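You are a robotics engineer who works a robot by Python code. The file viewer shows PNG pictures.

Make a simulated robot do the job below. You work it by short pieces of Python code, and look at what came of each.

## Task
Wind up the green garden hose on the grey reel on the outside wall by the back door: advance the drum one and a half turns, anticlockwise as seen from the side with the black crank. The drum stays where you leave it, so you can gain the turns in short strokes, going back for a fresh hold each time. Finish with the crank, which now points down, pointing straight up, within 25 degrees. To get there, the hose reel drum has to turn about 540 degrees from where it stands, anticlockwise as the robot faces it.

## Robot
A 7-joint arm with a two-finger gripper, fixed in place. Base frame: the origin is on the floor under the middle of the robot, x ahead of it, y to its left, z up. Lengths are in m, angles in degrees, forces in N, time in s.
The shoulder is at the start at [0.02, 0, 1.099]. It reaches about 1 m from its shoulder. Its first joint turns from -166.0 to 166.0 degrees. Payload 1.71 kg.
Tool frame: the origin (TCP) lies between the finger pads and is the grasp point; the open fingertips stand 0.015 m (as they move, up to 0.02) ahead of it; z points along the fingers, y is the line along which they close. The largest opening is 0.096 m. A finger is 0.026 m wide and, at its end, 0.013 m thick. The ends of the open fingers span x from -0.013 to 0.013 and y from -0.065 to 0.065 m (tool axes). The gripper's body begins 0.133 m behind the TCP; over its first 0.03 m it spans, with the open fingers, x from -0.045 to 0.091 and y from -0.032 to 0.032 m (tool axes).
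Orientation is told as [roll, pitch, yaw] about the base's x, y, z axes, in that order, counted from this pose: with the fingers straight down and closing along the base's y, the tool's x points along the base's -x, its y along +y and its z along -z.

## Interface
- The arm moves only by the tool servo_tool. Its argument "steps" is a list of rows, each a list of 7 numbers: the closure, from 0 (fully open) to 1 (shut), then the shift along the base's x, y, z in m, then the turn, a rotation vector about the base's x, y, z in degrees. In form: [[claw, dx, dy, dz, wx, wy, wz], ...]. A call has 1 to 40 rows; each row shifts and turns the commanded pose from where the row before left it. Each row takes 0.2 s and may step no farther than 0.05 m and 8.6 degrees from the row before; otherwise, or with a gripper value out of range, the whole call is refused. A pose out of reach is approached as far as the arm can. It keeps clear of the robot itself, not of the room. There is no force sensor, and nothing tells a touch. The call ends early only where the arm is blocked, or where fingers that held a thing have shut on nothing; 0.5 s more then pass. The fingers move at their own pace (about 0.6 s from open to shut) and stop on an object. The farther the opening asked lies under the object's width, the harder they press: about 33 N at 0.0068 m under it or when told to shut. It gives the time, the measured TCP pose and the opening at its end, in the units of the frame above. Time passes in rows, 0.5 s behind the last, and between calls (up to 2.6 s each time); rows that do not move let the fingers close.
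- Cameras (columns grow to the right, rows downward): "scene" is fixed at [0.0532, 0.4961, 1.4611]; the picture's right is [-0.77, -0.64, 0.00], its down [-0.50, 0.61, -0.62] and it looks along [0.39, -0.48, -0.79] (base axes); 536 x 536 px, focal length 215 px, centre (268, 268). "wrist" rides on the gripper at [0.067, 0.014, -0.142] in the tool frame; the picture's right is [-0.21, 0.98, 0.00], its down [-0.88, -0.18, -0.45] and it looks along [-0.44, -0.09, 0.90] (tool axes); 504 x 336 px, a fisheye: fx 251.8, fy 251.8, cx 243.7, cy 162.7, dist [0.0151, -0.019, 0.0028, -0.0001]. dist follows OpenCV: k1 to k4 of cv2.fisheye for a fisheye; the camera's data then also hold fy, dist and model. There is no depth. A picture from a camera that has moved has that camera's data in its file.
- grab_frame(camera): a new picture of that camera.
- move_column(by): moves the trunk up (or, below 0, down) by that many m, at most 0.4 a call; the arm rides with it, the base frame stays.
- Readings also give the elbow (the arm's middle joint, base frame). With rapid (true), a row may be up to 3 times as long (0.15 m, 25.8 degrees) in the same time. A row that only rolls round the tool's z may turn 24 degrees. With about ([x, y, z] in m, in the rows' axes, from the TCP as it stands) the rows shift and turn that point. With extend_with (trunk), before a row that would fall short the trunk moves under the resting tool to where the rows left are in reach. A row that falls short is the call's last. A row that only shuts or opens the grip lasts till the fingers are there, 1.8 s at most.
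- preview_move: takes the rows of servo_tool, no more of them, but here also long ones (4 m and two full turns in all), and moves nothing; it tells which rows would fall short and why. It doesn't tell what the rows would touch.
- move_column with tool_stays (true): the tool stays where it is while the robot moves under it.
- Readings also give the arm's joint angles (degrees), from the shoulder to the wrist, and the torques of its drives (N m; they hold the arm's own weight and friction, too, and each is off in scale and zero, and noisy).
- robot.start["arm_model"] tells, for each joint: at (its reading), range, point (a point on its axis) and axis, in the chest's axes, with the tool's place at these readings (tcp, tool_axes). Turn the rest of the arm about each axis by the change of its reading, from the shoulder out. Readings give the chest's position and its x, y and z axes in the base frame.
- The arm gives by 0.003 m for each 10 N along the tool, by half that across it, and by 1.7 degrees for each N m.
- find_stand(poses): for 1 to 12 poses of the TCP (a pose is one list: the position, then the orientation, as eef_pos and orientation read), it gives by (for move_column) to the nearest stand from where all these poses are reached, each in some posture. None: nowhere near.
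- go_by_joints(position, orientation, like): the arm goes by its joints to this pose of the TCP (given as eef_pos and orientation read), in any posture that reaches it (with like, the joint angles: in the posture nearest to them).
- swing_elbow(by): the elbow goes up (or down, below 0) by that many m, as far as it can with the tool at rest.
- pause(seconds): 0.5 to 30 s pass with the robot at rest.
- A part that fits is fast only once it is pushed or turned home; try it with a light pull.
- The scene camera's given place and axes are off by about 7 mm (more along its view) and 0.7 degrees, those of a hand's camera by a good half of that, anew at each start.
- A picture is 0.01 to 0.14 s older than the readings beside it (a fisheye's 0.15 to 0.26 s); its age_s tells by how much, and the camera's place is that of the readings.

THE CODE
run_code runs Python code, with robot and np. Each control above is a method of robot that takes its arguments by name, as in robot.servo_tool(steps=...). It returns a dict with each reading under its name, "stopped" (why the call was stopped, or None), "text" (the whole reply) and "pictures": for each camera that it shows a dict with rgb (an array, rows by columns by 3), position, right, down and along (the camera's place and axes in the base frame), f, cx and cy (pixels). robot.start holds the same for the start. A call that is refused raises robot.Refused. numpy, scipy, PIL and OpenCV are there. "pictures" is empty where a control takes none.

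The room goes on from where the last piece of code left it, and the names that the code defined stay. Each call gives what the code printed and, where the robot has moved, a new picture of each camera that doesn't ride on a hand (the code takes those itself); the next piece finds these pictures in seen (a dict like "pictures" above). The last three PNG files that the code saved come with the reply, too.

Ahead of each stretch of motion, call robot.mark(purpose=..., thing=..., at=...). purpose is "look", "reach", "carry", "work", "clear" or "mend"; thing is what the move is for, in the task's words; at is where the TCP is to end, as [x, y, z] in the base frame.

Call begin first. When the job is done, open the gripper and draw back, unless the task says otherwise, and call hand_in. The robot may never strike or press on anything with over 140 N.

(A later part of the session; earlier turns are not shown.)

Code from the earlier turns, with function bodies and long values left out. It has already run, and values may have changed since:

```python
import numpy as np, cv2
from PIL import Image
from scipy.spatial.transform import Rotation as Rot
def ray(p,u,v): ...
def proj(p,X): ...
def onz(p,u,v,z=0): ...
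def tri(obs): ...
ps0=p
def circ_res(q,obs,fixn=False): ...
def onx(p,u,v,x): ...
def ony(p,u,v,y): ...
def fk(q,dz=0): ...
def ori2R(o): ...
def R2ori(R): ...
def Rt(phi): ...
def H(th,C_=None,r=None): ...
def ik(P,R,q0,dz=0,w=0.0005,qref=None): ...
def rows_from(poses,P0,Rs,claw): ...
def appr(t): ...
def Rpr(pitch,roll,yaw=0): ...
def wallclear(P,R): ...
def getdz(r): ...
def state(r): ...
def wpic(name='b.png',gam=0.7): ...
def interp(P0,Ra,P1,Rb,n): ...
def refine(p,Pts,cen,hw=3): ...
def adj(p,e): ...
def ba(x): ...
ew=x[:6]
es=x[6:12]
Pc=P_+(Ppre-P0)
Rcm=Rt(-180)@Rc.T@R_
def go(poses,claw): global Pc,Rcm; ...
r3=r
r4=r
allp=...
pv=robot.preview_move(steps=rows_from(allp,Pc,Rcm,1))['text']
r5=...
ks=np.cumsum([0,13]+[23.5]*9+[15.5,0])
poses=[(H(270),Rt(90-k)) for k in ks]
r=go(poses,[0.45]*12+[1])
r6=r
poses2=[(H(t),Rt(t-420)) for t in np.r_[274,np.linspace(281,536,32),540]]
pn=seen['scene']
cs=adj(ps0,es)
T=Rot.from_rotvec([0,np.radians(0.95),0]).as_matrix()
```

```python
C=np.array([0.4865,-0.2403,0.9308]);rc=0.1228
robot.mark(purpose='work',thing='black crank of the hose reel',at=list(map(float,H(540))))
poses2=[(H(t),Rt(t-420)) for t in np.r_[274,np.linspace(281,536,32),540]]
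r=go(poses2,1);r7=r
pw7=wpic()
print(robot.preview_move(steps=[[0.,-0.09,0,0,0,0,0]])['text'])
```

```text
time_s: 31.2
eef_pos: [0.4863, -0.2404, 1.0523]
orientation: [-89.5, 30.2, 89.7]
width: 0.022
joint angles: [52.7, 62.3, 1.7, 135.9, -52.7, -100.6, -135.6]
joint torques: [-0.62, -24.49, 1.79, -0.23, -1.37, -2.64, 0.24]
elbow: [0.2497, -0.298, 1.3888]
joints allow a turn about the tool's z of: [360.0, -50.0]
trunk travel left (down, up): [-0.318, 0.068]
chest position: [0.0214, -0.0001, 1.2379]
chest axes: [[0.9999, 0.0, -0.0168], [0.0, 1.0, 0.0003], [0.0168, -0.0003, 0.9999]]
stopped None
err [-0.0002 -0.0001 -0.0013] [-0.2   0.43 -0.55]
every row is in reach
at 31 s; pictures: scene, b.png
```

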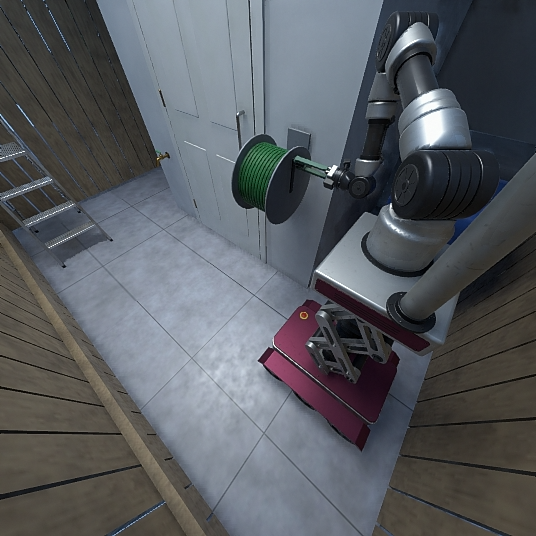

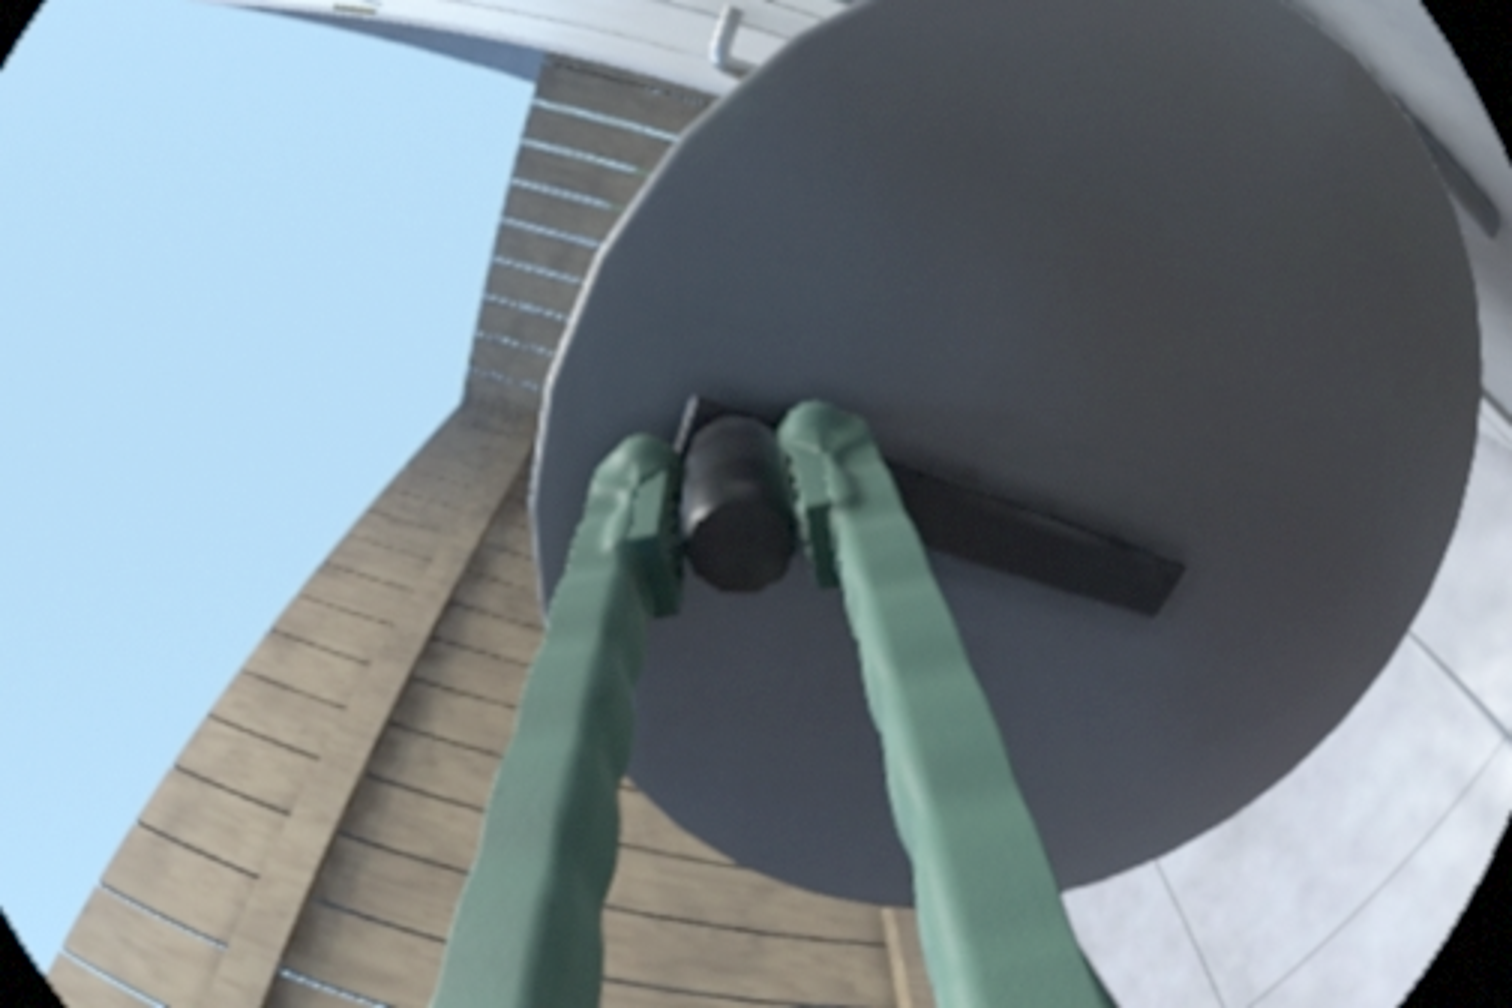

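```python
G=H(540);E=G+[-0.10,-0.035,0.005]
poses=[(G,Rt(120)),(G+[-0.015,0,0],Rt(120)),(G+[-0.045,-0.006,0.001],Rt(120)),(G+[-0.08,-0.022,0.003],Rt(120)),(E,Rt(120))]
pv=robot.preview_move(steps=rows_from(poses,Pc,Rcm,0))['text'];print(pv)
if pv.startswith('every'):
    robot.mark(purpose='clear',thing='black crank of the hose reel',at=list(map(float,E)))
    r=go(poses,[0.45,0,0,0,0])
    pw8=wpic()
    print('expected tip px',proj(adj(pw8,ew),[0.4713,G[1],G[2]])*3)
    pn=robot.grab_frame(camera='scene')['pictures']['scene']
    Image.fromarray(((pn['rgb']/255.)**.7*255).astype(np.uint8)).crop((220,110,400,250)).resize((1080,840),Image.BICUBIC).save('a.png')
```

```text
every row is in reach
time_s: 32.9
eef_pos: [0.3883, -0.2748, 1.0585]
orientation: [-89.9, 30.0, 89.8]
width: 0.0958
joint angles: [69.7, 62.4, -1.5, 138.5, -72.1, -98.9, -139.4]
joint torques: [0.35, -21.05, -0.4, 1.06, -0.33, -0.96, 0.14]
elbow: [0.1483, -0.3505, 1.3905]
joints allow a turn about the tool's z of: [320.0, -40.0]
trunk travel left (down, up): [-0.318, 0.068]
chest position: [0.0212, 0.0002, 1.2381]
chest axes: [[0.9999, 0.0, -0.0165], [0.0, 1.0, 0.0], [0.0165, 0.0, 0.9999]]
stopped None
err [ 0.0018  0.0005 -0.0001] [ 0.    0.09 -0.25]
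expected tip px [[716.52784142 478.43769552]]
at 33 s; pictures: scene, b.png, a.png
```

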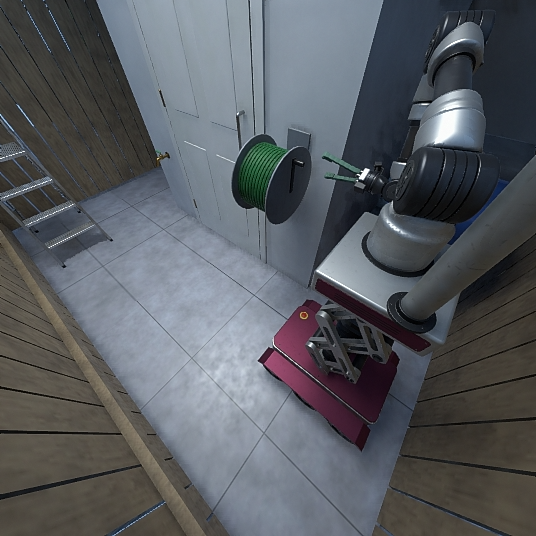

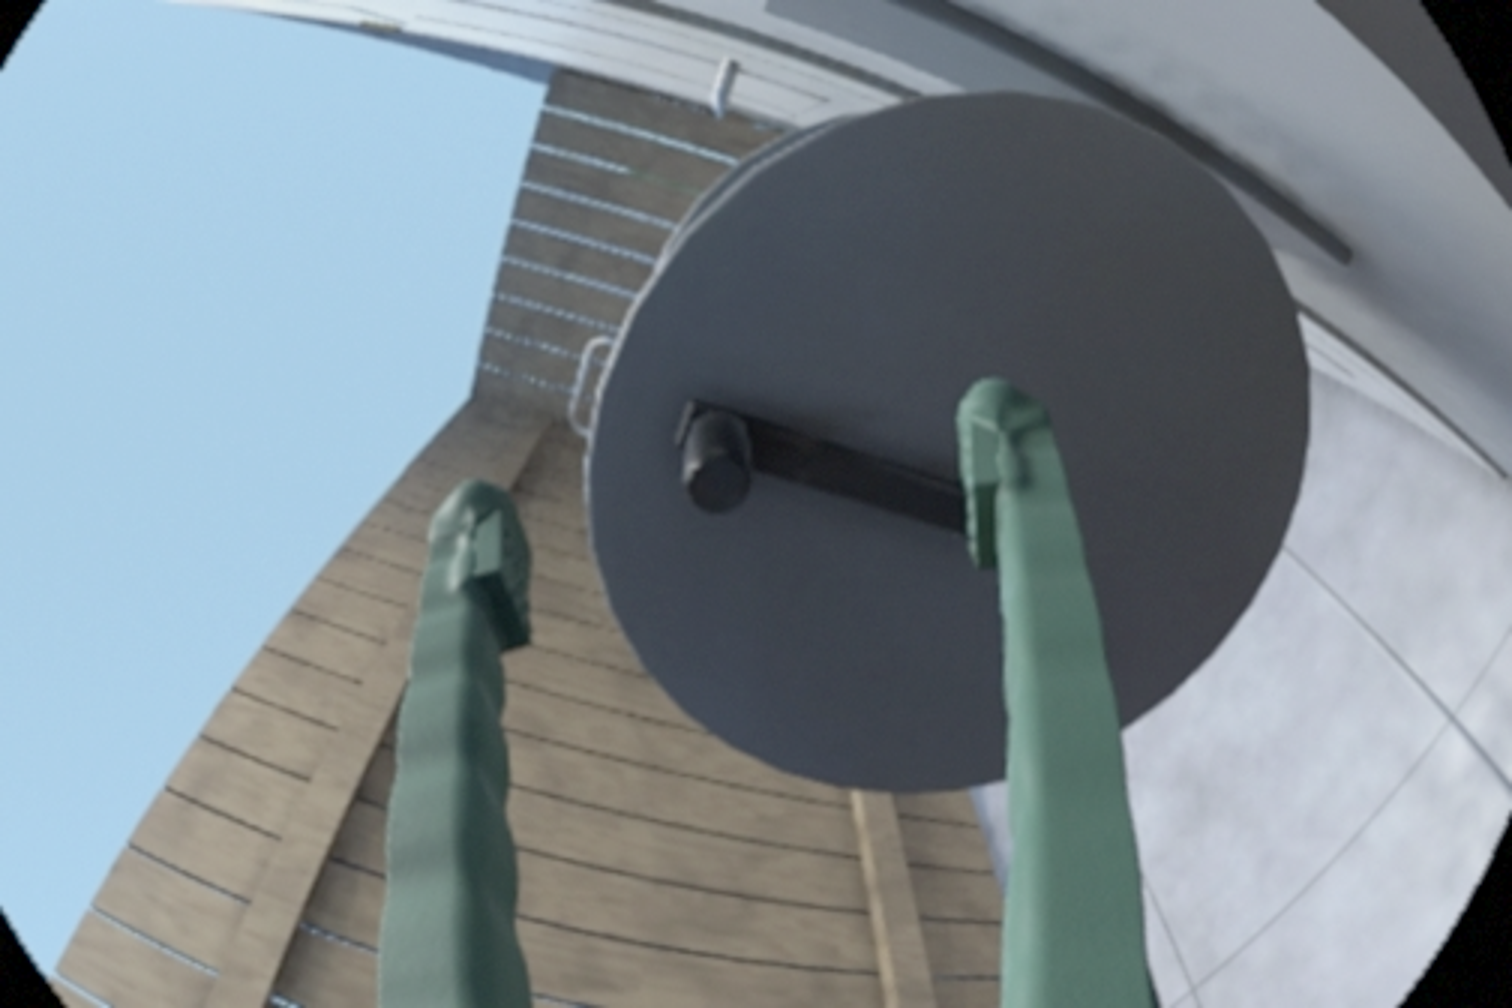

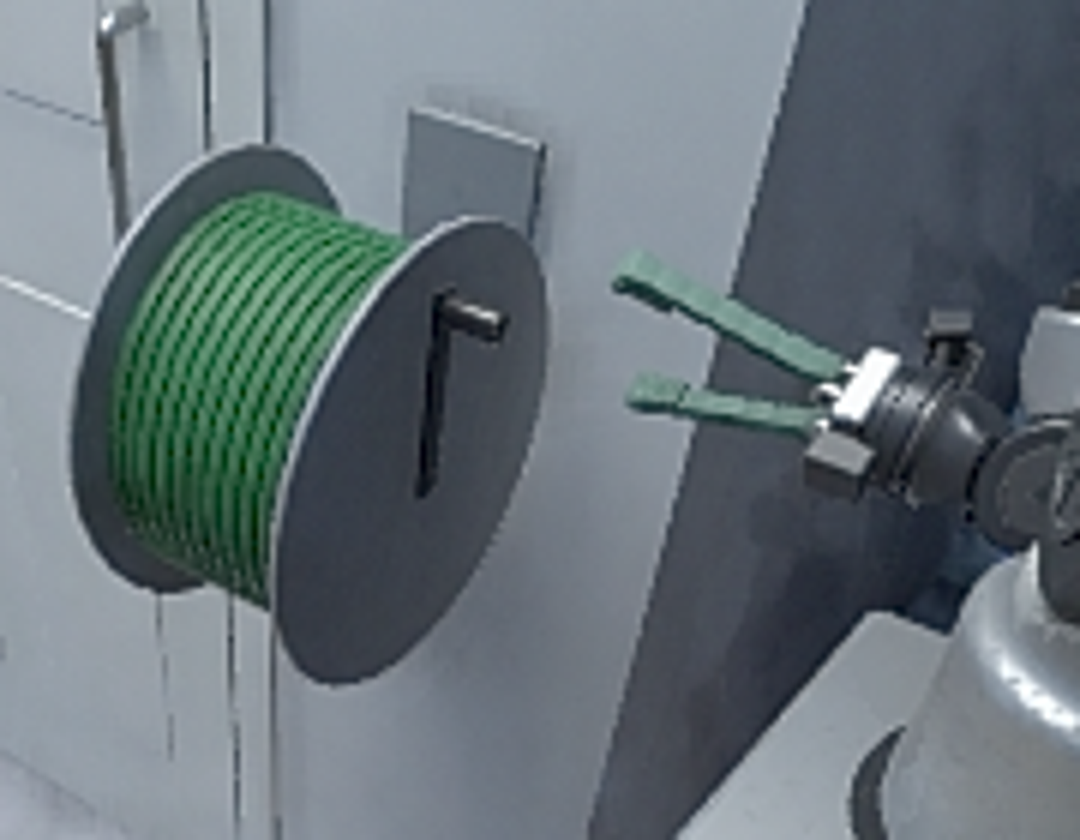

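Request:
hand_in()

```text
Handed in.
```

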